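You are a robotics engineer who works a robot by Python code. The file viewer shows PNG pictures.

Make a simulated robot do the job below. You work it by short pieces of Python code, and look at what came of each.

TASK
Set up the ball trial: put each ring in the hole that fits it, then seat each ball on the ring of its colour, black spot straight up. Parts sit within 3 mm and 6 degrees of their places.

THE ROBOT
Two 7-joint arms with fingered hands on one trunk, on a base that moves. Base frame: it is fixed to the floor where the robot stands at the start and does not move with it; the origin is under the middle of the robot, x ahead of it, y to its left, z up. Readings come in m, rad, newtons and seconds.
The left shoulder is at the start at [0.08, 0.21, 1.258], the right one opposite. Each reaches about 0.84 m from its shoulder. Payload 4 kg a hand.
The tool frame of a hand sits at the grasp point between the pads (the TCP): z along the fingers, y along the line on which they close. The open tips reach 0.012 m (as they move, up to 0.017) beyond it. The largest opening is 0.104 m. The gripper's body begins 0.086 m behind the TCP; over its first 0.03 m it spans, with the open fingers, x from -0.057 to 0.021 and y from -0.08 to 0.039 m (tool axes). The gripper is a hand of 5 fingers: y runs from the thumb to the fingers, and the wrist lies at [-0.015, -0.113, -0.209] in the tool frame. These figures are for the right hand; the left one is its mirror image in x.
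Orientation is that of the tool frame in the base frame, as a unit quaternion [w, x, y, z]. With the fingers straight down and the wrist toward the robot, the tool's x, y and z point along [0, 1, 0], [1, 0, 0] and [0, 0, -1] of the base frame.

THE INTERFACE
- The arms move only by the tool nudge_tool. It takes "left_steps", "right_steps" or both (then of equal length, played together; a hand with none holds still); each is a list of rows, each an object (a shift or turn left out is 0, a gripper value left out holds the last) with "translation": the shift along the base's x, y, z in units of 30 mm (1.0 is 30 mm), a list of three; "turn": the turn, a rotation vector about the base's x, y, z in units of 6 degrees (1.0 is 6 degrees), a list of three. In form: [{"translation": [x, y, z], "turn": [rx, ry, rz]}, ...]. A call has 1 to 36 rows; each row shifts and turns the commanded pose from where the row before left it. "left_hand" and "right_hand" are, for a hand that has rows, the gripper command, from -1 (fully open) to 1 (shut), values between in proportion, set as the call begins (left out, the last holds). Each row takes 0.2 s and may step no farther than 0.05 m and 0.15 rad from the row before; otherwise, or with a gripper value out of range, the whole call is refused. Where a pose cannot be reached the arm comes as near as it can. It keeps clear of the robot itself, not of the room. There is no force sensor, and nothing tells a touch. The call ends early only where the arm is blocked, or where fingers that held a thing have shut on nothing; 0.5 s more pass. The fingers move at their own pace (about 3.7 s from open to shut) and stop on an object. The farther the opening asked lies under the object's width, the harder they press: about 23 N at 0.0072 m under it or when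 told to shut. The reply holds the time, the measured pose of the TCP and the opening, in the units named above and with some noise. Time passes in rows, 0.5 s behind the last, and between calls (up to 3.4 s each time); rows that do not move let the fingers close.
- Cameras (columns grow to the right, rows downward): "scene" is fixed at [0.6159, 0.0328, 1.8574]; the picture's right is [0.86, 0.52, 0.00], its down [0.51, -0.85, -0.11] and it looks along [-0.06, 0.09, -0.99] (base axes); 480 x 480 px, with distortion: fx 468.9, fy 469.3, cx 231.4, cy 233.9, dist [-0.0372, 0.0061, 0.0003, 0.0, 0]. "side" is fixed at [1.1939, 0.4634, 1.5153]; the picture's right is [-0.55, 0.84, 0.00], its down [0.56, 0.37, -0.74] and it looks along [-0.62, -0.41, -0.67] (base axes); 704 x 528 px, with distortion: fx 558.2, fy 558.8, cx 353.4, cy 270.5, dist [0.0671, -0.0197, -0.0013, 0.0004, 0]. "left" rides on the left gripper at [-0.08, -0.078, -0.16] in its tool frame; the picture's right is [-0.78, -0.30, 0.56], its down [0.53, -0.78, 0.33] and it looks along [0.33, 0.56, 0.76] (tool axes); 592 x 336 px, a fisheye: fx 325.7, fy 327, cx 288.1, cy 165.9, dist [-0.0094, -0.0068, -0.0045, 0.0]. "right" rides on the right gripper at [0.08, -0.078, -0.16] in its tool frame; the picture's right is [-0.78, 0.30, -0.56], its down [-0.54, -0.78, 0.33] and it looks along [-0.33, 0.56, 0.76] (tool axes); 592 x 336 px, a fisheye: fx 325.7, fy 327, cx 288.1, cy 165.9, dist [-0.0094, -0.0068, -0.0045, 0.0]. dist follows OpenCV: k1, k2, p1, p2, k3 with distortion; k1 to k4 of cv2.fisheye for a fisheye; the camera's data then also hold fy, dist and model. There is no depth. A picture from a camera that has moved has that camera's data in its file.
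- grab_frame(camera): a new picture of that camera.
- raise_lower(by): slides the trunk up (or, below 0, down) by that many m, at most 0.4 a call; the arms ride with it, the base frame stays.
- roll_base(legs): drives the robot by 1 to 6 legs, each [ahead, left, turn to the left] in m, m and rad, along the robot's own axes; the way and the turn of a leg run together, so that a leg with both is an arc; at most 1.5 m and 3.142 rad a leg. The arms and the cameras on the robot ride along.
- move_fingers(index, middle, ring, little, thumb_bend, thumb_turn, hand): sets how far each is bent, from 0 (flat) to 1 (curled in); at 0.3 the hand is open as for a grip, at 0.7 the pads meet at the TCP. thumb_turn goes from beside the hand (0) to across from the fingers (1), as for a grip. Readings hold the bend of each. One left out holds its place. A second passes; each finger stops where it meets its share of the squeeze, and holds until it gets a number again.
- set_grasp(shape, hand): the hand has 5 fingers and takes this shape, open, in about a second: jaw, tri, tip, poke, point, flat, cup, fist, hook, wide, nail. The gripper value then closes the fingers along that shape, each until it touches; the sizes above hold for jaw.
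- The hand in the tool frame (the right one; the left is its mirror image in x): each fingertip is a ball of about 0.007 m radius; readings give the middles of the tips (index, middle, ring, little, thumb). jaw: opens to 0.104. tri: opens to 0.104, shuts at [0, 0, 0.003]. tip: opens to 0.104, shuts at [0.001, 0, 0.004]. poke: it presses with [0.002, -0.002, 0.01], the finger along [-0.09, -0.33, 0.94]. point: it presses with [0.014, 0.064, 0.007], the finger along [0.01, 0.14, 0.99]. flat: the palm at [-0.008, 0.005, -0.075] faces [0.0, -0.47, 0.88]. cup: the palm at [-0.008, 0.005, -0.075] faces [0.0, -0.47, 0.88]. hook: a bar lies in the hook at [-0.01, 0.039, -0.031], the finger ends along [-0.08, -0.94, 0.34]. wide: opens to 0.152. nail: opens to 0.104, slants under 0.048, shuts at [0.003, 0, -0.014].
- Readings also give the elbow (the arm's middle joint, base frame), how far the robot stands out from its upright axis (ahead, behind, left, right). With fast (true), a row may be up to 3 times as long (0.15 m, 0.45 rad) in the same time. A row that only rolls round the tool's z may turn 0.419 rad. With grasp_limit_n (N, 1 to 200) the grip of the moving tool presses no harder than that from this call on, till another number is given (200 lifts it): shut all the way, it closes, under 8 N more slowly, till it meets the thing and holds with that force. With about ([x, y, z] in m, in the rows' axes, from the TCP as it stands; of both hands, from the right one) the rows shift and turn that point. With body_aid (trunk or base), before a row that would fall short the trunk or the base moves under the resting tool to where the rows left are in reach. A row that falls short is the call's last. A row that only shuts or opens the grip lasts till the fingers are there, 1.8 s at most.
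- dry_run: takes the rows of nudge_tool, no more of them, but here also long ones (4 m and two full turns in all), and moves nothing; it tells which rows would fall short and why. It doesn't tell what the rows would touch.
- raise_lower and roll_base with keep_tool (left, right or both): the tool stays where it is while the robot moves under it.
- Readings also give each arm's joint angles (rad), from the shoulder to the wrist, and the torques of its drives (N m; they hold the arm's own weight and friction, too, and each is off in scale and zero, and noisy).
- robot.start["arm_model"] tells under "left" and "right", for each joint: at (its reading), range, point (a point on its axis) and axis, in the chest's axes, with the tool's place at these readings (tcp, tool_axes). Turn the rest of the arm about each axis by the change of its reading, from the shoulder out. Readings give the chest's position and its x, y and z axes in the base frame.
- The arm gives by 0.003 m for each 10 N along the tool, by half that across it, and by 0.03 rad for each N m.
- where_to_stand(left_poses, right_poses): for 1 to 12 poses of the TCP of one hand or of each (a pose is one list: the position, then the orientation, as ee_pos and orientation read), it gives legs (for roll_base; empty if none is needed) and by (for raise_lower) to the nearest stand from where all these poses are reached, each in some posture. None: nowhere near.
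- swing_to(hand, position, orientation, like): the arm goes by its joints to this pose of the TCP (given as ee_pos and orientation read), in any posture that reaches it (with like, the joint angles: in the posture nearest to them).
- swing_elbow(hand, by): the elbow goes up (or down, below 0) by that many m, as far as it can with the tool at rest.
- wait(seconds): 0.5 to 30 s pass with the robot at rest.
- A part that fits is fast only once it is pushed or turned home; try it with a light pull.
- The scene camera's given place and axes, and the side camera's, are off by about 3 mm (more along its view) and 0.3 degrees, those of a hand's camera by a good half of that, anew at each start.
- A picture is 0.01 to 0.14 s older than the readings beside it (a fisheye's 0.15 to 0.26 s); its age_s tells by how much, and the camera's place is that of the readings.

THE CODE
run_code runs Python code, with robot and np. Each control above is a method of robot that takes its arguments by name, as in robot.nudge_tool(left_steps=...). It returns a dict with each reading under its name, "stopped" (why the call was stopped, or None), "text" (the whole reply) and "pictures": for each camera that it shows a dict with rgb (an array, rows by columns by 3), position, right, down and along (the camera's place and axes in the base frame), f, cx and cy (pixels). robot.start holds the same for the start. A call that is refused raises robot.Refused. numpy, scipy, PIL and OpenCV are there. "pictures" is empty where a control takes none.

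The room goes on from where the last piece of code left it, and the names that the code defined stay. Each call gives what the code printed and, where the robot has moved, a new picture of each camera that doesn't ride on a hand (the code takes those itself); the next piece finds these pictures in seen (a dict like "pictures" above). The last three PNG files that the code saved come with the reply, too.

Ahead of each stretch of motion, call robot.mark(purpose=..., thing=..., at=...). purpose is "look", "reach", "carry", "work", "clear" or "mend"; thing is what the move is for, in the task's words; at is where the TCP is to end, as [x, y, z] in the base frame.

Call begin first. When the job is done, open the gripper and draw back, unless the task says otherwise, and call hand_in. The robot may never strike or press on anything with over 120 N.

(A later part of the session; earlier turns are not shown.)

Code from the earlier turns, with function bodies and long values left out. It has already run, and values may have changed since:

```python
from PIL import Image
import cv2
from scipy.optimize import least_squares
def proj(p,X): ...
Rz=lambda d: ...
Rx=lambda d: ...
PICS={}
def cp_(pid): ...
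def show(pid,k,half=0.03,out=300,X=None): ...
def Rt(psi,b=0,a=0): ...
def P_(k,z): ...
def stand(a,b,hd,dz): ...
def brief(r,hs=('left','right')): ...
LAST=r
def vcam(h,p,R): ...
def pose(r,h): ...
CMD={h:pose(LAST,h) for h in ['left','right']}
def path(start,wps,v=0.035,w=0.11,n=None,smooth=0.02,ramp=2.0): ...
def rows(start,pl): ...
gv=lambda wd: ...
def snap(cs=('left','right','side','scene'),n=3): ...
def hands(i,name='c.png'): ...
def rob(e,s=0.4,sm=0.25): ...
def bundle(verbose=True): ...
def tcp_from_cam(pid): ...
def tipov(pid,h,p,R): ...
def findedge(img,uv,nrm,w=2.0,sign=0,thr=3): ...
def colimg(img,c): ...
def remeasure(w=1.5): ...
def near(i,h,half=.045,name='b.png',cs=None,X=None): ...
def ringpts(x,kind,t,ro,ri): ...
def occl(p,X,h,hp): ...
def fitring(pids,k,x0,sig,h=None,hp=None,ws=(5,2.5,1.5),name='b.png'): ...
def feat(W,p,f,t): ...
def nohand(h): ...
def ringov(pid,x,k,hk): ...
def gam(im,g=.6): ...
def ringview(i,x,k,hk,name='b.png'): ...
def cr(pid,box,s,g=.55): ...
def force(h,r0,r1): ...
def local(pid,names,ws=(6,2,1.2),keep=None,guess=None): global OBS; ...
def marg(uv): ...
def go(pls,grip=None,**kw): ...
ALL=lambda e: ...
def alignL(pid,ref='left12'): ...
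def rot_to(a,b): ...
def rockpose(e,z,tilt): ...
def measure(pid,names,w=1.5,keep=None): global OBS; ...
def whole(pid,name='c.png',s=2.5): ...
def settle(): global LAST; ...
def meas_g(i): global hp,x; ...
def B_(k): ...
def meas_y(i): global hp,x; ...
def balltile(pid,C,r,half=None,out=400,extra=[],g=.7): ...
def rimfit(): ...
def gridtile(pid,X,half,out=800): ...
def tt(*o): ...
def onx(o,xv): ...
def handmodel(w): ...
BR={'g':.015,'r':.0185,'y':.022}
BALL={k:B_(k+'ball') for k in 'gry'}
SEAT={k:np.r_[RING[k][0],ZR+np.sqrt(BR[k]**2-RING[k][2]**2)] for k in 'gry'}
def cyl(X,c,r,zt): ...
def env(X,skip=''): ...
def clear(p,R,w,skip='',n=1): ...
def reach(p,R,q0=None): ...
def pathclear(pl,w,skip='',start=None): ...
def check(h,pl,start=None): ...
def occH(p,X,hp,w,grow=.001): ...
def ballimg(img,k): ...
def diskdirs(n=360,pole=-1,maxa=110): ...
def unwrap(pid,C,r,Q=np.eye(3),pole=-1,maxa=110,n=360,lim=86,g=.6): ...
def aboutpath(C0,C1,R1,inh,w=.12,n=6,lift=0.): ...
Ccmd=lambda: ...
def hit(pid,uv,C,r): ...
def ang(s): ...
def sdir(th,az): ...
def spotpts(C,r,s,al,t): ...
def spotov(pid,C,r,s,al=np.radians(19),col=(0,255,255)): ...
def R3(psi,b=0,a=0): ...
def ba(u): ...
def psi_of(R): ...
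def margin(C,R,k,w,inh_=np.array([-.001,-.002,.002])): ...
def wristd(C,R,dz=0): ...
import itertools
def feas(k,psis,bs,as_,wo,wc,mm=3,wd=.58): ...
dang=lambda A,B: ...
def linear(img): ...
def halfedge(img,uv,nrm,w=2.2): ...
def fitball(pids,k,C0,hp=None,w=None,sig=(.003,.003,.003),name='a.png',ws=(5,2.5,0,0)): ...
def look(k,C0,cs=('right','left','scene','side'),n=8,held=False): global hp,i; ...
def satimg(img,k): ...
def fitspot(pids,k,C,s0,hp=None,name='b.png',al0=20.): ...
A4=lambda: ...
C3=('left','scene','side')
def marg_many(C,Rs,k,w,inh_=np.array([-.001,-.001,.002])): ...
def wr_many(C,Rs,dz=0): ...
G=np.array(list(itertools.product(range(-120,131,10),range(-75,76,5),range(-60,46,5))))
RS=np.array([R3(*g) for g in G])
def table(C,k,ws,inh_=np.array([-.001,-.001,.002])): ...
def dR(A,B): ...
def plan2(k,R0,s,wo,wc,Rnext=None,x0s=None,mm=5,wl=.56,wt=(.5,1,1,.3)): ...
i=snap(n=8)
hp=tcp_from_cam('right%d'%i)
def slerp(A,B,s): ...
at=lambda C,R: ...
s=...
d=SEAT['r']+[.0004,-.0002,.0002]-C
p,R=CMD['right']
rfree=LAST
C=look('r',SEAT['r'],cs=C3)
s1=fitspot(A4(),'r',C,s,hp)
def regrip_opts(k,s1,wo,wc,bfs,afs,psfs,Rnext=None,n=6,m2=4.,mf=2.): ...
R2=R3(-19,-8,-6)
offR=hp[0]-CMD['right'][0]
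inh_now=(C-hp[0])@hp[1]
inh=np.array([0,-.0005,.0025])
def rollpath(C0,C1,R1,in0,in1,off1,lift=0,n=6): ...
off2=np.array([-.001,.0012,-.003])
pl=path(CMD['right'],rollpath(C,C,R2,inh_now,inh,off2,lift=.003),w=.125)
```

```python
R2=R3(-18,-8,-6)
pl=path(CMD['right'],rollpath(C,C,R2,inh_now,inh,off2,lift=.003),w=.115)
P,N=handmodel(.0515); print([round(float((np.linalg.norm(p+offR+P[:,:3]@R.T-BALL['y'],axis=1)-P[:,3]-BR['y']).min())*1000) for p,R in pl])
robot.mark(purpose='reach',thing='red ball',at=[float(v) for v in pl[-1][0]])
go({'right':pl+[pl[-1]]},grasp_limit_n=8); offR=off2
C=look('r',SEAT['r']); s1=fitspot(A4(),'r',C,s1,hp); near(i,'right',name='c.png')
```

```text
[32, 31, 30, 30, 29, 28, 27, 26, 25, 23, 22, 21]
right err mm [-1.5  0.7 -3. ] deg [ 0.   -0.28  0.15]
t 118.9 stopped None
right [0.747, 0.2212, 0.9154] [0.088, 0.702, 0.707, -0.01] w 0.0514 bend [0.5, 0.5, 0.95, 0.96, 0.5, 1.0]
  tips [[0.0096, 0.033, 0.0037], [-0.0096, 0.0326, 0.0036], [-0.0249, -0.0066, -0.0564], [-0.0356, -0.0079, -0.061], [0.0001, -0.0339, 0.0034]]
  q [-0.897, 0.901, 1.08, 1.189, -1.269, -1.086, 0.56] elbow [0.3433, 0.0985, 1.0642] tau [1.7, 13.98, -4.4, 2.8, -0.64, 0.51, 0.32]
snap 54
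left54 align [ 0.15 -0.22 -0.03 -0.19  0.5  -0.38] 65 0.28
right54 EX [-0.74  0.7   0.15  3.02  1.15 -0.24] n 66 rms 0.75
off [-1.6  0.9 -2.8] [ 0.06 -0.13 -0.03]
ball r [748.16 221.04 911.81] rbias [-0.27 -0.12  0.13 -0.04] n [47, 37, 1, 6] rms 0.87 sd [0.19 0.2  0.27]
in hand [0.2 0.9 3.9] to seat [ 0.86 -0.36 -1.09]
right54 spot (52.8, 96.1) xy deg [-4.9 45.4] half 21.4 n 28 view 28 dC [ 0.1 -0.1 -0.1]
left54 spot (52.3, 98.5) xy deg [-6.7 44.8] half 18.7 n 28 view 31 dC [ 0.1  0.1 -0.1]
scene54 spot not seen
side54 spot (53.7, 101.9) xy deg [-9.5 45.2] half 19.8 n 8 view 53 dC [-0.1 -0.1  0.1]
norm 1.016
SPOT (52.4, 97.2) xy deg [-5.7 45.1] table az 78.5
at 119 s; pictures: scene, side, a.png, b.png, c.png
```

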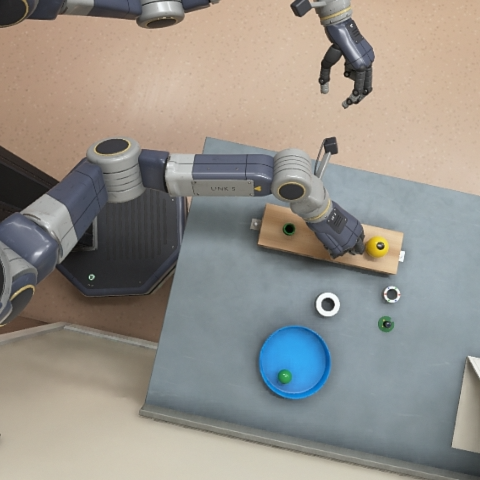

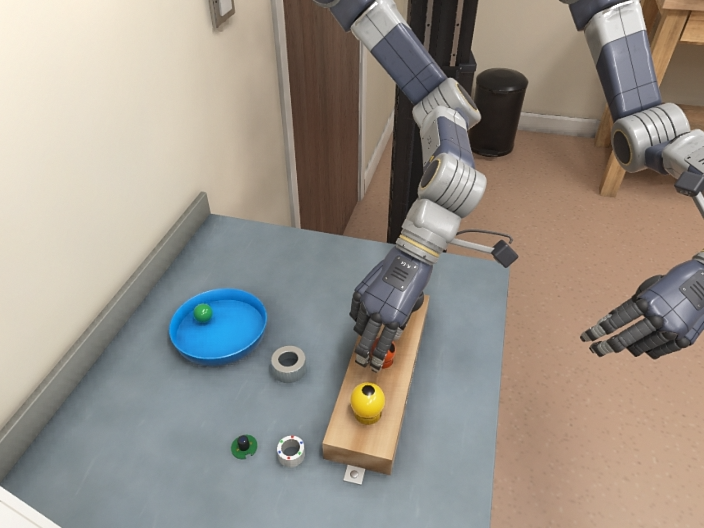

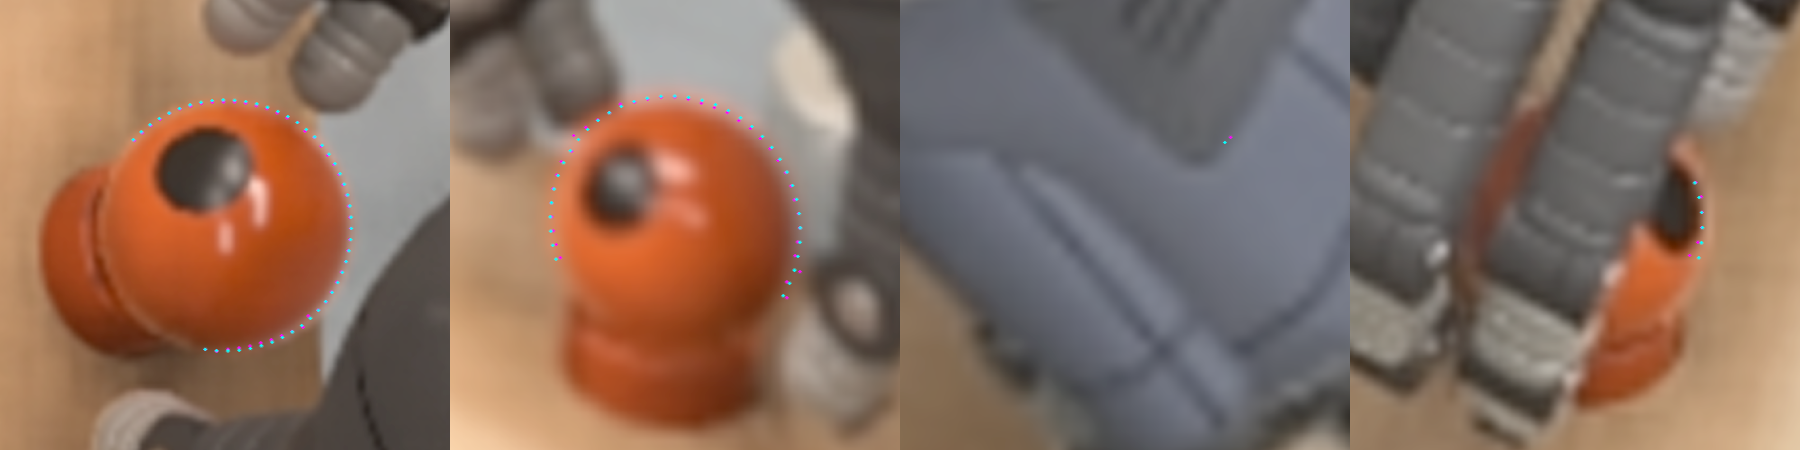

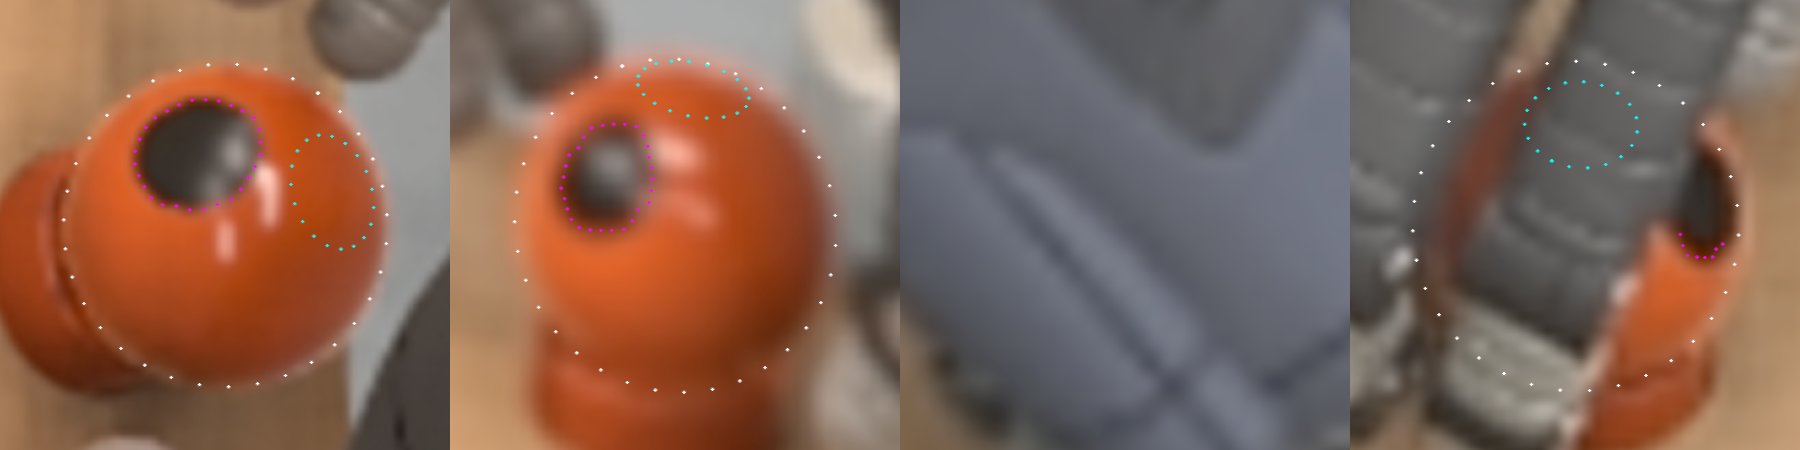

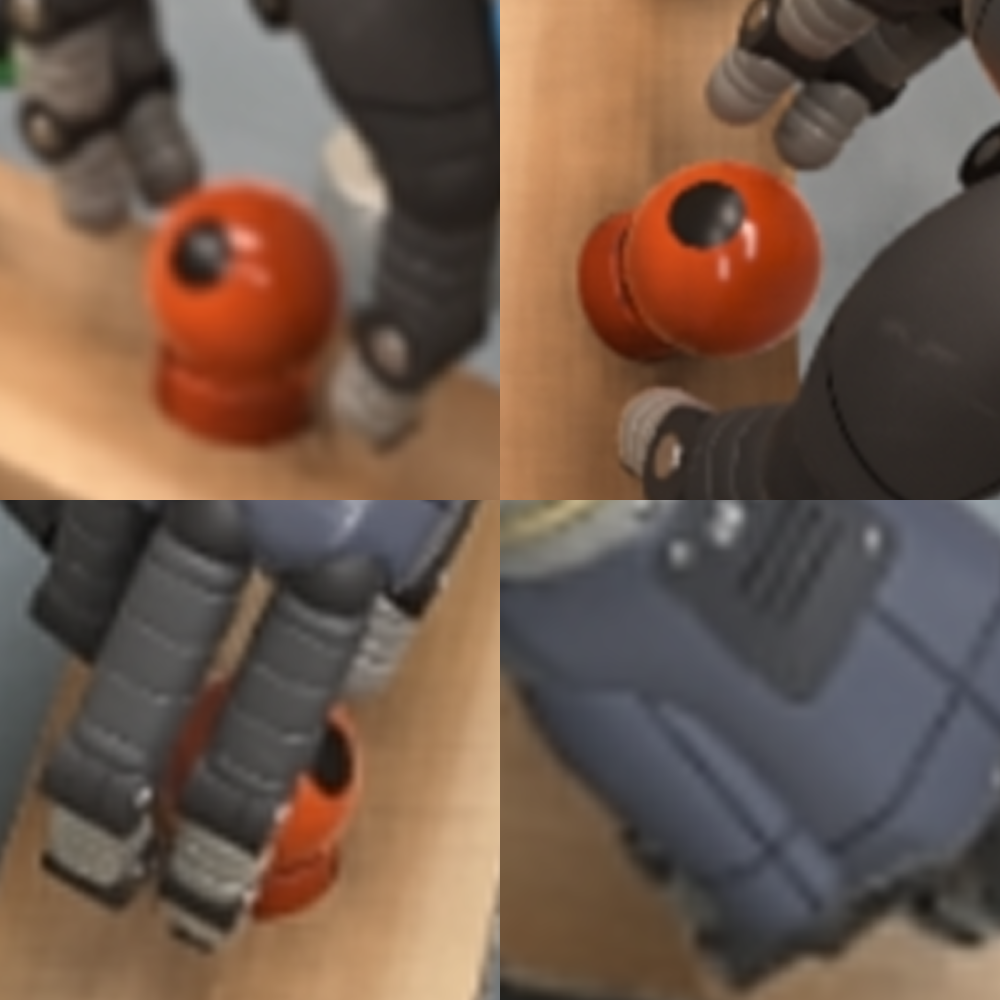

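```python
go({'right':[CMD['right']]},{'right':1},grasp_limit_n=8)
C=look('r',SEAT['r'],cs=('right','left')); s1=fitspot(A4()[:2],'r',C,s1,hp)
Rp=rot_to(s1,[0,0,1])@CMD['right'][1]; print(psi_of(Rp),ba(Rp[2]))
```

```text
right err mm [-1.5  0.7 -3.3] deg [ 0.16 -0.12  0.14]
t 120.6 stopped None
right [0.747, 0.2212, 0.9151] [0.086, 0.702, 0.707, -0.01] w 0.0301 bend [0.59, 0.59, 0.98, 0.99, 0.57, 1.0]
  tips [[0.0088, 0.0209, 0.0043], [-0.009, 0.0225, 0.0035], [-0.0246, -0.007, -0.06], [-0.0363, -0.0076, -0.0657], [-0.0001, -0.0236, 0.0031]]
  q [-0.899, 0.901, 1.08, 1.19, -1.269, -1.086, 0.56] elbow [0.3433, 0.0985, 1.0642] tau [1.64, 13.61, -4.46, 3.27, -0.63, 0.55, 0.25]
snap 55
left55 align [-0.04 -0.21  0.14 -0.06  0.33 -0.13] 65 0.25
right55 EX [-1.35  1.28  0.42  1.54  1.6   0.43] n 73 rms 0.73
off [-1.8  1.  -3.7] [ 0.11 -0.14  0.05]
ball r [747.5  221.05 911.91] rbias [-0.24 -0.08] n [32, 22] rms 0.79 sd [0.41 0.42 0.54]
in hand [-0.1  0.5  2.8] to seat [ 0.2  -0.35 -0.99]
right55 spot (53.5, 95.5) xy deg [-4.4 45.9] half 21.2 n 28 view 29 dC [-0.  -0.1 -0.2]
left55 spot (53.5, 97.5) xy deg [-6.  45.7] half 18.5 n 28 view 31 dC [0.4 0.1 0.1]
norm 0.97
SPOT (53.9, 94.8) xy deg [-3.8 46.1] table az 76.1
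-21.17883045037872 (45.675121814017594, -0.27970334230708427)
at 121 s; pictures: scene, side, a.png, b.png
```

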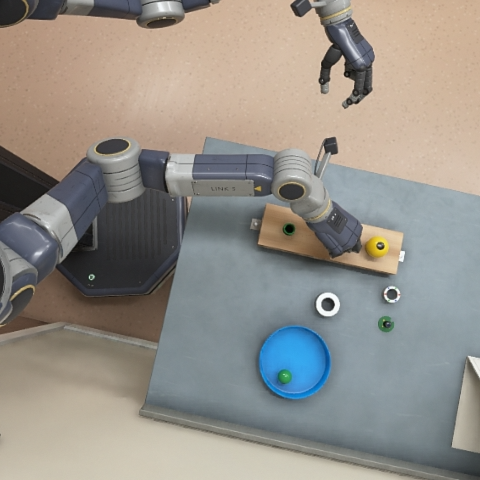

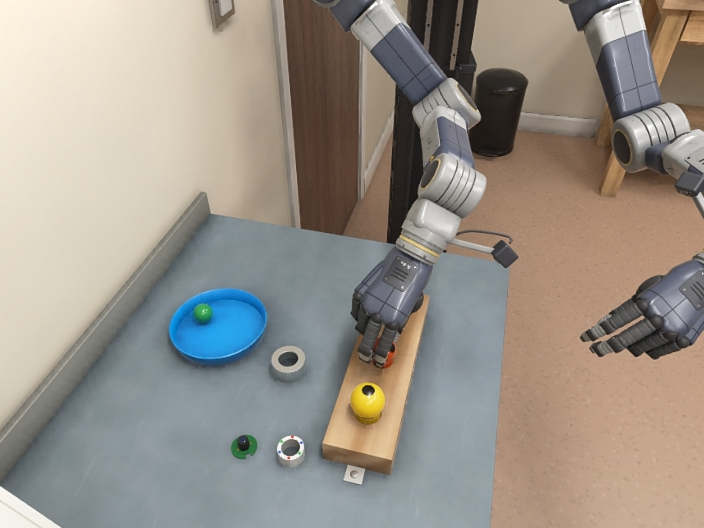

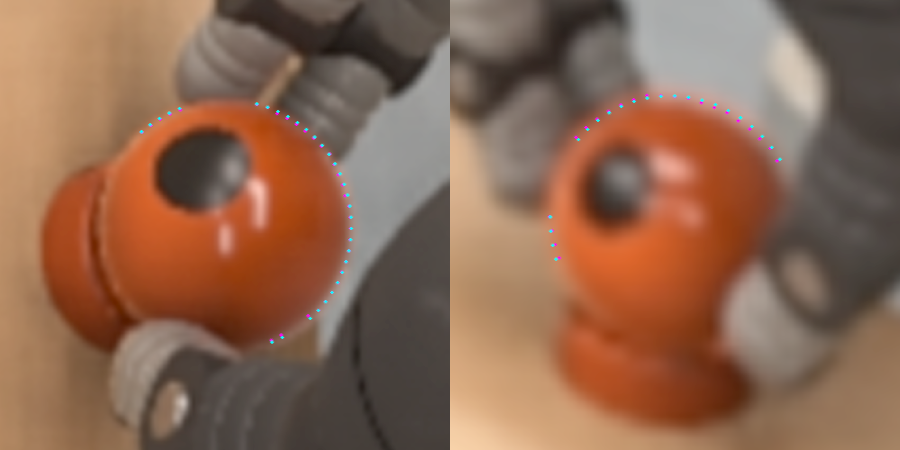

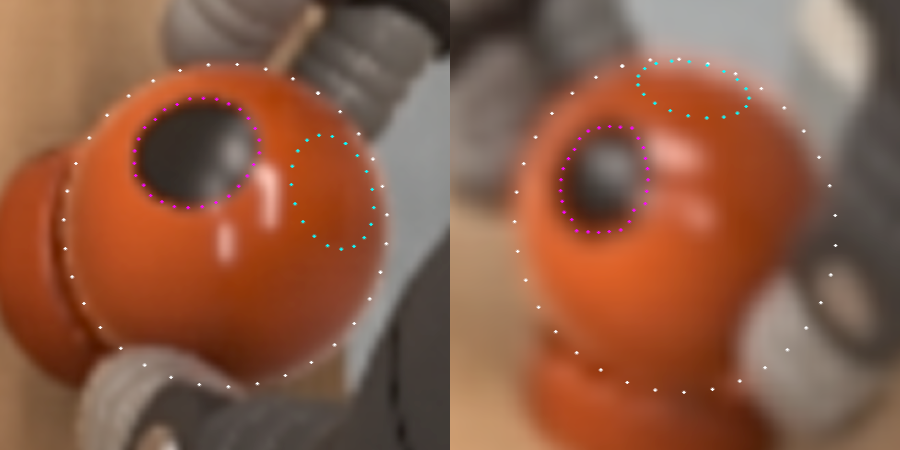

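```python
s1=sdir(53.5,95.8); Rp=rot_to(s1,[0,0,1])@CMD['right'][1]
inh=np.array([0.0002,.0003,.0024]); p,R=CMD['right']; offR=SEAT['r']-R@inh-p; print(offR)
Ch=SEAT['r']+[0,0,.005]; off1=np.array([-.0012,.0018,-.0028])
wps=[(p+[0,0,.005],R,.005)]+rollpath(SEAT['r']+[0,0,.006],Ch,Rp,inh,inh,off1,lift=.002)
pl=path(CMD['right'],wps,w=.12); pathclear(pl,.03,'r')
if check('right',pl):
    robot.mark(purpose='carry',thing='red ball',at=[float(v) for v in pl[-1][0]-[0,0,.005]])
    go({'right':pl+[pl[-1]]*2},grasp_limit_n=8); offR=off1
    C=look('r',Ch,cs=C3,held=True); s=fitspot(A4(),'r',C,np.array([0,.001,1]),hp)
```

```text
[-0.0018  0.001  -0.0031]
clear [(6.6, 'thumb', 'ringr'), (8.1, 'thumb', 'ringr'), (10.4, 'thumb', 'ringr'), (12.2, 'thumb', 'ringr'), (13.0, 'thumb', 'ringr'), (13.1, 'middle', 'ringr'), (11.7, 'middle', 'ringr'), (10.0, 'middle', 'ringr'), (8.2, 'middle', 'ringr'), (6.8, 'middle', 'ringr'), (6.4, 'middle', 'ringr')]
right 11 rows; ik worst 0.0001 q [-0.94  0.7   1.45  1.55  0.01 -0.92  0.14] elbow min b,z -0.049 1.027
every row is in reach
right err mm [-0.7  0.5 -4.6] deg [-0.13 -0.3  -0.14]
t 123.4 stopped None
right [0.7474, 0.2183, 0.9177] [-0.267, 0.666, 0.64, 0.275] w 0.0295 bend [0.59, 0.59, 1.0, 1.0, 0.58, 1.0]
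  tips [[0.0076, 0.0218, 0.004], [-0.0078, 0.0205, 0.0044], [-0.0253, -0.0054, -0.0648], [-0.0382, -0.006, -0.0704], [-0.0004, -0.0244, 0.0032]]
  q [-0.946, 0.668, 1.443, 1.552, 0.026, -0.902, 0.157] elbow [0.3246, 0.0534, 1.0227] tau [1.3, 10.26, -4.19, 4.04, 0.51, 0.54, 0.23]
snap 56
left56 align [ 0.1  -0.29  0.38 -0.09 -0.01  0.11] 76 0.18
right56 EX [-0.9   0.48  0.65  2.99  0.57 -0.31] n 85 rms 0.63
off [-0.3  1.  -4.4] [-0.05 -0.05 -0.01]
ball r [746.59 220.46 916.61] rbias [-0.05 -0.14 -0.12] n [31, 13, 26] rms 1.46 sd [0.16 0.12 0.24]
in hand [ 0.2 -1.3  2. ] to seat [-0.71 -0.94  3.71]
right56 spot (0.3, -165.6) xy deg [-0.3 -0.1] half 21.1 n 28 view 28 dC [ 0.5 -0.  -0.1]
left56 spot (0.8, 100.7) xy deg [-0.1  0.8] half 17.6 n 17 view 60 dC [-0.   0.  -0.1]
scene56 spot (0.6, 104.3) xy deg [-0.2  0.6] half 19.4 n 28 view 14 dC [0.  0.1 0. ]
side56 spot (4.8, 47.8) xy deg [3.2 3.6] half 19.6 n 27 view 36 dC [-0.1 -0.1  0.1]
norm 0.954
SPOT (1.4, 49.2) xy deg [0.9 1. ] table az 30.5
at 123 s; pictures: scene, side, a.png, b.png
```

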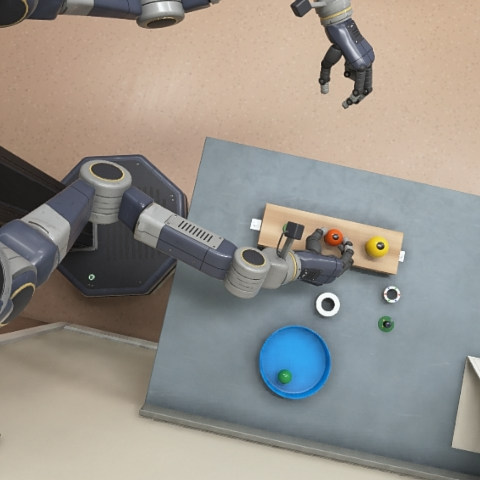

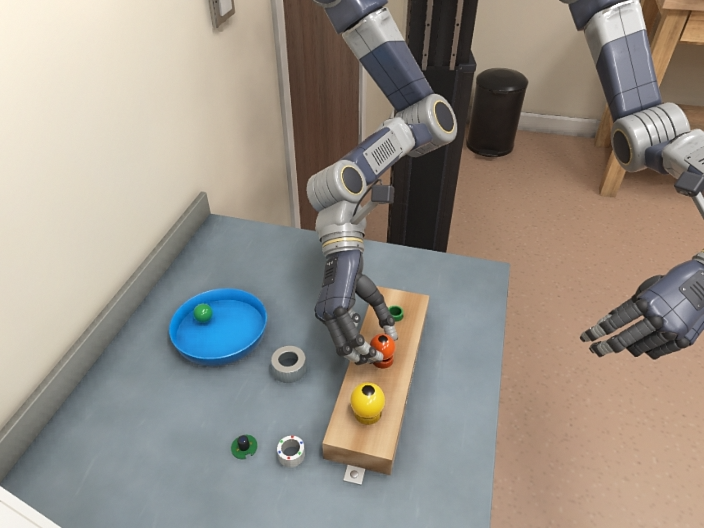

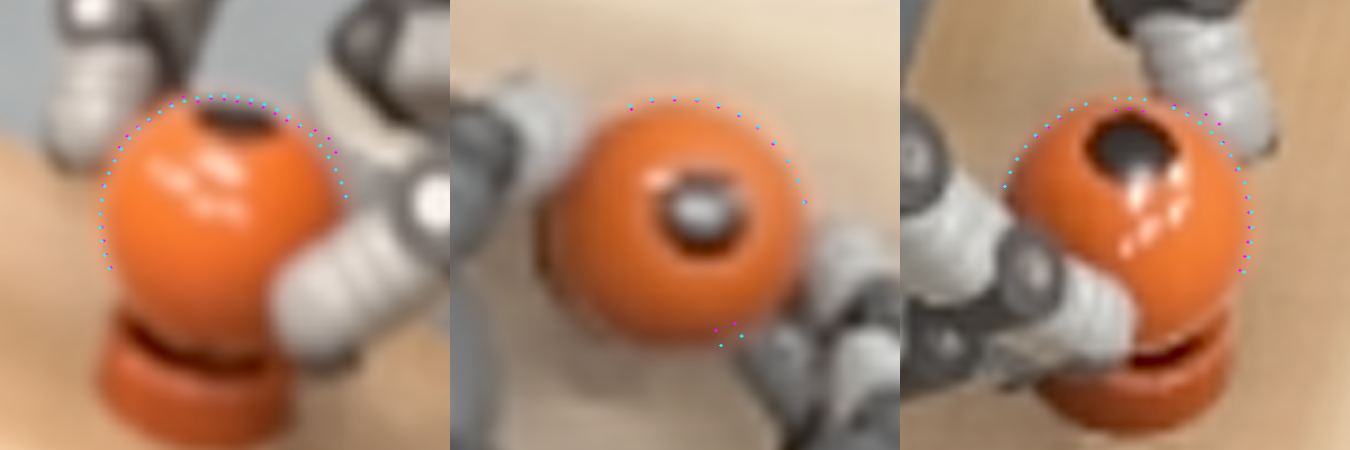

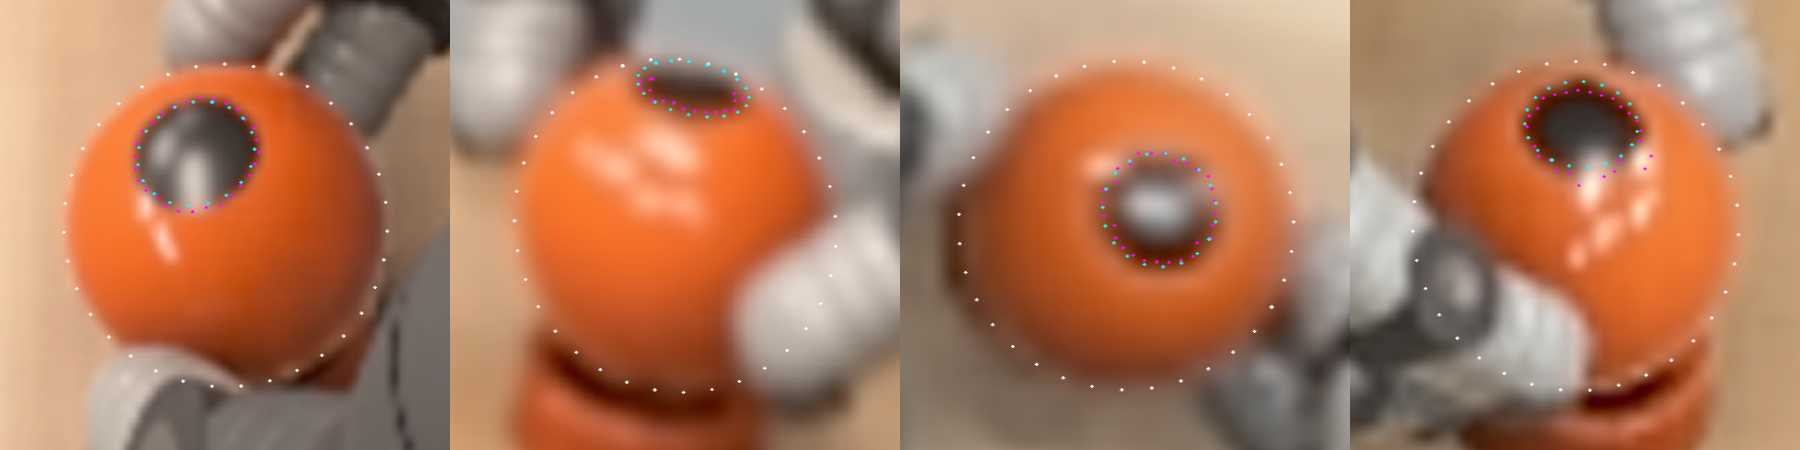

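```python
offR=hp[0]-CMD['right'][0]; inh=(C-hp[0])@hp[1]
d=SEAT['r']+[0,0,.0001]-C; p,R=CMD['right']; rfree=LAST
pl=path(CMD['right'],[(p+d*[1,1,.5],R,.004),(p+d,R,.003)],ramp=1.2)
go({'right':pl},grasp_limit_n=8); print(force('right',rfree,LAST))
C=look('r',SEAT['r'],cs=C3,held=True)
if np.linalg.norm(C-SEAT['r'])<.0012:
    robot.mark(purpose='clear',thing='red ball',at=[float(v) for v in CMD['right'][0]])
    go({'right':[CMD['right']]},{'right':gv(.05)},grasp_limit_n=8)
    C=look('r',SEAT['r'],cs=C3); s=fitspot(A4(),'r',C,np.array([0,.001,1]),hp); BALL['r']=C.copy()
```

```text
right err mm [ 0.1  1.4 -2.9] deg [-0.13 -0.3  -0.14]
t 124.4 stopped None
right [0.749, 0.2201, 0.9157] [-0.267, 0.666, 0.64, 0.275] w 0.0289 bend [0.59, 0.59, 1.0, 1.0, 0.58, 1.0]
  tips [[0.0076, 0.0218, 0.004], [-0.0088, 0.0207, 0.0043], [-0.0253, -0.0054, -0.0648], [-0.0382, -0.006, -0.0704], [-0.0004, -0.0244, 0.0032]]
  q [-0.942, 0.667, 1.442, 1.539, 0.03, -0.892, 0.154] elbow [0.3277, 0.0526, 1.021] tau [1.2, 9.62, -4.14, 3.71, 0.54, 0.55, 0.23]
[-0.5414 -0.6143  0.8393]
snap 57
left57 align [ 0.2  -0.32  0.13 -0.08  0.32 -0.09] 76 0.27
right57 EX [-1.19  0.31  0.01  2.06 -0.92 -0.4 ] n 88 rms 0.61
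off [-0.4  1.6 -4. ] [-0.13 -0.14 -0.01]
ball r [747.55 221.67 913.69] rbias [-0.24 -0.16 -0.18] n [28, 12, 25] rms 1.28 sd [0.17 0.14 0.24]
in hand [ 0.3 -1.   1.7] to seat [0.25 0.27 0.79]
right err mm [ 0.1  1.3 -2.8] deg [-0.13 -0.3  -0.14]
t 126.2 stopped None
right [0.749, 0.22, 0.9158] [-0.267, 0.666, 0.64, 0.275] w 0.0497 bend [0.51, 0.5, 0.96, 0.96, 0.51, 1.0]
  tips [[0.0083, 0.0313, 0.0036], [-0.0094, 0.0316, 0.0036], [-0.0245, -0.0063, -0.0564], [-0.0368, -0.0089, -0.0619], [0.0001, -0.033, 0.0032]]
  q [-0.942, 0.667, 1.442, 1.539, 0.03, -0.894, 0.154] elbow [0.3277, 0.0526, 1.021] tau [1.44, 9.79, -3.86, 3.82, 0.51, 0.56, 0.19]
snap 58
left58 align [ 0.16 -0.25  0.23 -0.17  0.19 -0.02] 76 0.25
right58 EX [-1.19  0.34 -0.13  2.29 -1.07 -0.57] n 88 rms 0.6
off [-0.4  1.5 -3.8] [-0.13 -0.13 -0.03]
ball r [747.34 221.75 912.58] rbias [-0.17 -0.02 -0.1 ] n [33, 18, 30] rms 1.12 sd [0.11 0.09 0.21]
in hand [-0.5 -1.2  2.7] to seat [ 0.04  0.35 -0.32]
right58 spot (1.0, -101.0) xy deg [-0.2 -0.9] half 21.2 n 28 view 28 dC [ 0.   0.2 -0.2]
left58 spot (1.3, -153.6) xy deg [-1.2 -0.6] half 18.1 n 17 view 60 dC [ 0. -0. -0.]
scene58 spot (1.4, 161.4) xy deg [-1.3  0.4] half 19.8 n 28 view 13 dC [ 0.  -0.1 -0. ]
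side58 spot (1.5, 51.5) xy deg [0.9 1.1] half 19.0 n 26 view 39 dC [-0. -0.  0.]
norm 0.983
SPOT (0.4, -88.0) xy deg [ 0.  -0.4] table az -106.7
at 126 s; pictures: scene, side, a.png, b.png
```

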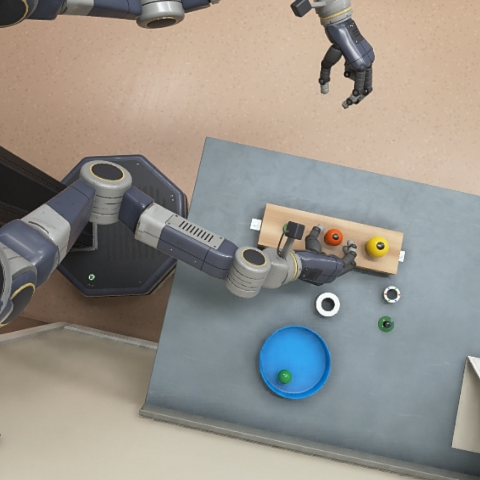

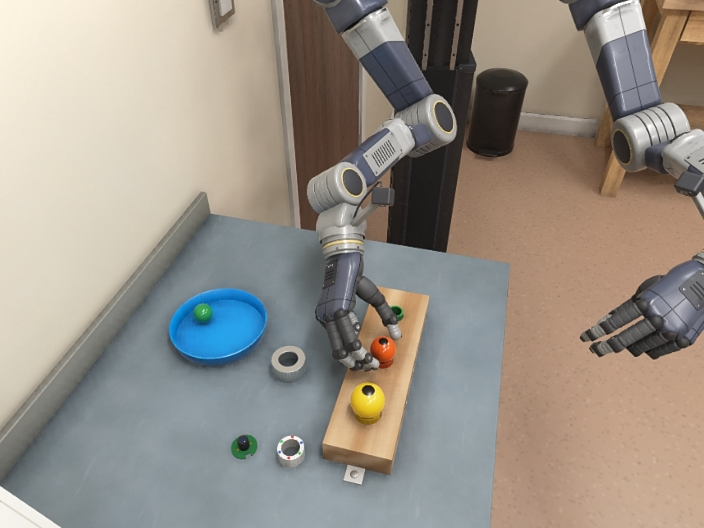

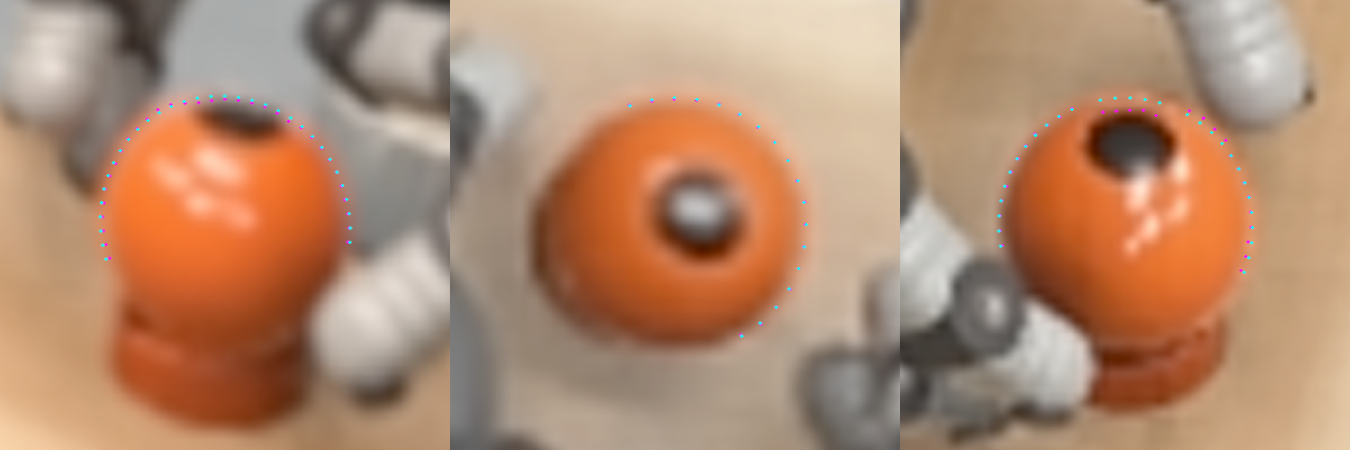

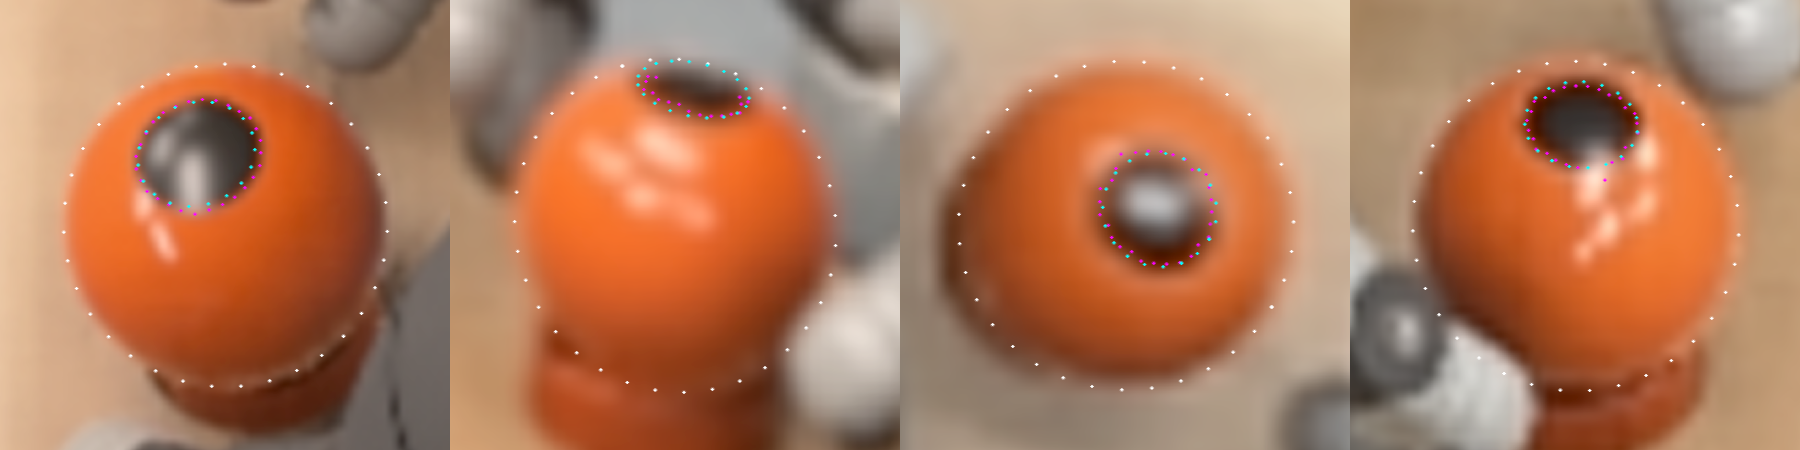

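```python
i=snap(cs=('scene',),n=40); pid='scene%d'%i; p_=cp_(pid); Cg=fitball([pid],'g',BALL['g'],hp,sig=(.001,.001,.0002),name=None)
uv=proj(p_,Cg)[0]; x0,y0=int(round(uv[0]))-11,int(round(uv[1]))-11; im=linear(PICS[pid]['rgbf'])[y0:y0+23,x0:x0+23]
print(im.shape,im.max())
from scipy.ndimage import gaussian_filter
ss=8; yy,xx=np.mgrid[0:23*ss,0:23*ss]; U=(xx+.5)/ss-.5+x0; V=(yy+.5)/ss-.5+y0
v=p_['position']-Cg; dd=np.linalg.norm(v); v/=dd; e1=np.array(p_['right'])-v*(np.array(p_['right'])@v); e1/=np.linalg.norm(e1); e2=np.cross(e1,v)
A=np.c_[proj(p_,Cg+.015*e1)[0]-uv,proj(p_,Cg+.015*e2)[0]-uv]; Ai=np.linalg.inv(A)
def basis(x):
    q=np.stack([U-uv[0]-x[0],V-uv[1]-x[1]],-1)@Ai.T/x[2]; rr=np.linalg.norm(q,axis=-1); m=np.clip((1-rr)*7*ss+.5,0,1); nz=np.sqrt(np.clip(1-rr**2,0,1)); n=q[...,:1]*e1+q[...,1:]*e2+nz[...,None]*v; n/=np.linalg.norm(n,axis=-1,keepdims=True)
    sp=np.clip((20-np.degrees(np.arccos(np.clip(n@sdir(x[4],x[5]),-1,1))))/2+.5,0,1); b=m*(1-sp*.95); a_,b_=q[...,0],q[...,1]; sh=np.exp(-np.maximum(rr-1,0)/.4)
    B=[b,b*a_,b*b_,b*nz,b*a_*b_,b*(a_**2-b_**2),b*nz**2,b*nz*a_,b*nz*b_,1-m,(1-m)*a_,(1-m)*b_,(1-m)*sh,(1-m)*sh*a_,(1-m)*sh*b_]
    return np.stack([gaussian_filter(k,x[3]*ss,mode='nearest').reshape(23,ss,23,ss).mean((1,3)) for k in B],-1)
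Y,X_=np.mgrid[0:23,0:23]; rad=np.hypot(X_+x0-uv[0],Y+y0-uv[1]); msk=(rad<9.5)&(Y+y0-uv[1]>1.5)
def rs(x,ret=False):
    B=basis(x); c=np.linalg.lstsq(B[msk],im[msk],rcond=None)[0]
    return B@c if ret else ((B[msk]@c-im[msk])/im.max()).ravel()
for th in (70,75,80,85,90,95):
    o=least_squares(lambda y: rs(np.r_[y[:4],th,y[4]]),[0,0,1,.6,-66],x_scale=[.1,.1,.01,.1,3],diff_step=None,max_nfev=25); print(th,o.x.round(2),round(np.sqrt(np.mean(o.fun**2)),5))
o=least_squares(rs,[0,0,1,.6,80,-66],x_scale=[.1,.1,.01,.1,3,3],max_nfev=40); print(o.x.round(2))
f8=lambda a: cv2.resize((np.clip(a/im.max(),0,1)**(1/2.2)*255).astype(np.uint8),None,fx=24,fy=24,interpolation=cv2.INTER_NEAREST)
Image.fromarray(np.hstack([f8(im),f8(rs(o.x,True))])).save('a.png')
```

```text
snap 59
ball g [809.15 -72.7  870.3 ] rbias [-0.] n [29] rms 0.45 sd [0.17 0.19 0.2 ]
(23, 23, 3) 0.81744957
70 [  0.61   0.99   0.93   0.67 -87.33] 0.01086
75 [  0.59   1.01   0.94   0.62 -87.59] 0.01119
80 [  0.56   1.11   0.94   0.57 -87.49] 0.01167
85 [  0.55   1.22   0.95   0.49 -87.92] 0.01221
90 [   0.39    0.59    1.      1.4  -114.26] 0.0134
95 [  0.4    0.56   1.     1.25 119.31] 0.01427
[  0.43   0.83   0.97   0.83  64.63 -85.88]
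at 126 s; pictures: a.png
```

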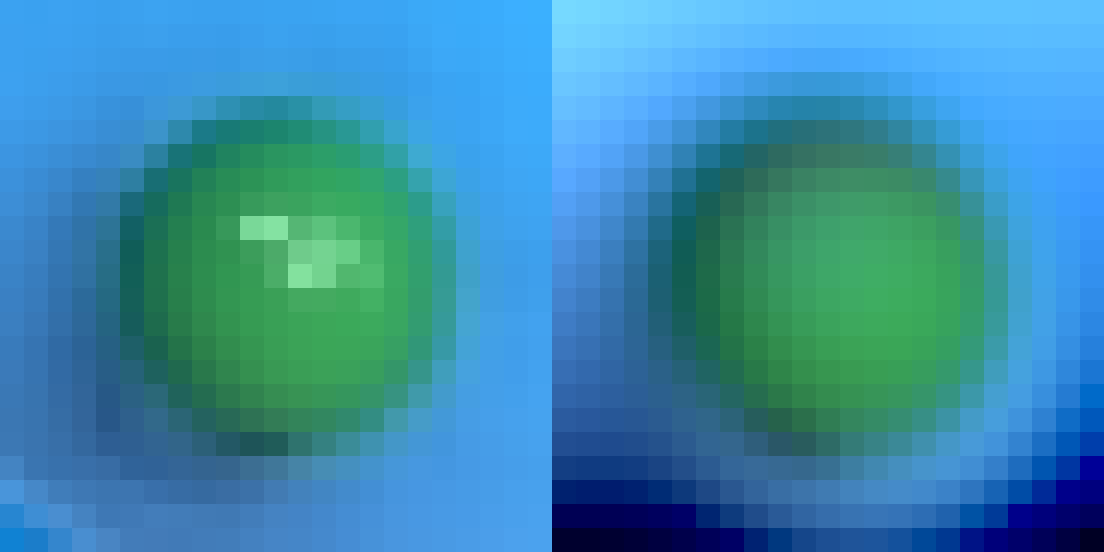

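```python
imc=im.copy(); g_=PICS[pid]['rgbf'][y0:y0+23,x0:x0+23]@[.299,.587,.114]; im=linear(g_)[...,None]; msk=(rad<8.6)&(Y+y0-uv[1]>2.5)
for bl in (.35,.55):
  for th in (65,70,75,80,85,90):
    o=least_squares(lambda y: np.r_[rs(np.r_[y[0],y[1],1,bl,th,y[2]]),y[:2]*.1],[0,0,-66],x_scale=[.1,.1,3],diff_step=None,max_nfev=20); print(bl,th,o.x.round(2),round(np.sqrt(np.mean(o.fun**2)),5))
z3=np.array([0,0,.003])
mD,wD=table(BALL['g'],'g',(.042,.026),z3); mS,wS=table(SEAT['g'],'g',(.042,.026),z3)
for sg in (sdir(72,-66),sdir(80,-66)):
  for mm in (1.5,2.5):
    d=(mD>=mm)&(wD<.575); s_=(mS>=mm-1.2)&(wS<.575); print(mm,d.sum(),s_.sum())
    st=np.einsum('nji,j->ni',RS[d],sg); ut=RS[s_][:,2,:]
    A=np.degrees(np.arccos(np.clip(st@ut.T,-1,1))); o=np.argsort(A.min(1))[:8]
    for j in o: l=A[j].argmin(); print(G[d][j],round(mD[d][j],1),round(wD[d][j],3),'->',G[s_][l],round(mS[s_][l],1),round(wS[s_][l],3),'gap',round(A[j,l],1))
for psi in range(-120,131,10):
    d=(mD>=1.5)&(wD<.575)&(G[:,0]==psi)
    print(psi,d.sum(), np.array([G[d][:,1].min(),G[d][:,1].max(),G[d][:,2].min(),G[d][:,2].max()]) if d.any() else '')
```

```text
0.35 65 [ -0.06   0.15 -76.96] 0.01711
0.35 70 [  0.02   0.07 -76.88] 0.01208
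0.35 75 [  0.02   0.03 -76.35] 0.01079
0.35 80 [ -0.     0.14 -77.64] 0.01207
0.35 85 [ -0.01   0.2  -78.39] 0.0136
0.35 90 [ -0.04   0.26 -79.91] 0.01501
0.55 65 [ -0.11   0.27 -76.91] 0.01187
0.55 70 [ -0.02   0.16 -77.36] 0.01061
0.55 75 [ -0.04   0.21 -77.82] 0.01183
0.55 80 [ -0.08   0.32 -78.35] 0.01337
0.55 85 [ -0.09   0.33 -78.05] 0.01468
0.55 90 [ -0.11   0.31 -78.1 ] 0.01577
1.5 255 3852
[-10  15   0] 4.1 0.416 -> [-10 -55 -15] 2.6 0.55 gap 1.4
[-10  10   0] 4.8 0.41 -> [-10 -60 -15] 2.6 0.567 gap 1.4
[ 0 10  0] 4.1 0.423 -> [-10 -60  -5] 3.0 0.564 gap 1.9
[0 5 0] 4.5 0.415 -> [  0 -65  -5] 2.8 0.548 gap 1.9
[-10  10   5] 2.4 0.423 -> [-10 -60 -15] 2.6 0.567 gap 2.1
[-10  15   5] 1.7 0.427 -> [-10 -55 -15] 2.6 0.55 gap 2.1
[ 0 10  5] 2.4 0.434 -> [-10 -60  -5] 3.0 0.564 gap 2.2
[0 5 5] 3.1 0.428 -> [  0 -65  -5] 2.8 0.548 gap 2.2
2.5 118 2946
[-10  15   0] 4.1 0.416 -> [-10 -55 -15] 2.6 0.55 gap 1.4
[-10  10   0] 4.8 0.41 -> [-10 -60 -15] 2.6 0.567 gap 1.4
[ 0 10  0] 4.1 0.423 -> [-10 -60  -5] 3.0 0.564 gap 1.9
[0 5 0] 4.5 0.415 -> [  0 -65  -5] 2.8 0.548 gap 1.9
[0 5 5] 3.1 0.428 -> [  0 -65  -5] 2.8 0.548 gap 2.2
[-10  15  -5] 4.1 0.406 -> [-10 -60 -15] 2.6 0.567 gap 2.5
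[-10  10  -5] 4.3 0.4 -> [-10 -60 -15] 2.6 0.567 gap 2.8
[-10   5   5] 3.1 0.419 -> [  0 -65 -10] 3.6 0.549 gap 2.9
1.5 255 3852
[-10  15   5] 1.7 0.427 -> [-10 -60 -15] 2.6 0.567 gap 3.4
[-20  15   5] 1.7 0.415 -> [-10 -60 -20] 1.2 0.57 gap 4.2
[ 0 10  5] 2.4 0.434 -> [  0 -70   0] 0.7 0.561 gap 4.4
[-10  15   0] 4.1 0.416 -> [-10 -60 -15] 2.6 0.567 gap 4.5
[ 0 10  0] 4.1 0.423 -> [  0 -65  -5] 2.8 0.548 gap 4.9
[-20  20   0] 3.4 0.407 -> [-10 -60 -20] 1.2 0.57 gap 5.0
[-10  10   5] 2.4 0.423 -> [  0 -65 -10] 3.6 0.549 gap 5.3
[ 0 10 -5] 1.7 0.413 -> [  0 -65  -5] 2.8 0.548 gap 5.5
2.5 118 2946
[-10  15   0] 4.1 0.416 -> [-10 -60 -15] 2.6 0.567 gap 4.5
[ 0 10  0] 4.1 0.423 -> [  0 -65  -5] 2.8 0.548 gap 4.9
[-10  15  -5] 4.1 0.406 -> [-10 -60 -15] 2.6 0.567 gap 5.9
[-10  10   0] 4.8 0.41 -> [  0 -65 -10] 3.6 0.549 gap 6.8
[-10  10  -5] 4.3 0.4 -> [  0 -65 -10] 3.6 0.549 gap 8.3
[-10   5   5] 3.1 0.419 -> [  0 -65 -10] 3.6 0.549 gap 9.1
[0 5 5] 3.1 0.428 -> [  0 -65  -5] 2.8 0.548 gap 9.5
[0 5 0] 4.5 0.415 -> [  0 -65  -5] 2.8 0.548 gap 9.9
-120 0 
-110 0 
-100 0 
-90 0 
-80 0 
-70 1 [-35 -35 -10 -10]
-60 6 [-40 -25 -10  -5]
-50 19 [-45   0 -10   0]
-40 32 [-45  20 -10   5]
-30 49 [-50  35 -10   5]
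-20 50 [-50  25 -10   5]
-10 44 [-50  15 -10   5]
0 36 [-50  10 -10   5]
10 16 [-40   5  -5   5]
20 2 [-15 -10   5   5]
30 0 
40 0 
50 0 
60 0 
70 0 
80 0 
90 0 
100 0 
110 0 
120 0 
130 0
at 126 s; pictures: none, as the robot has not moved
```

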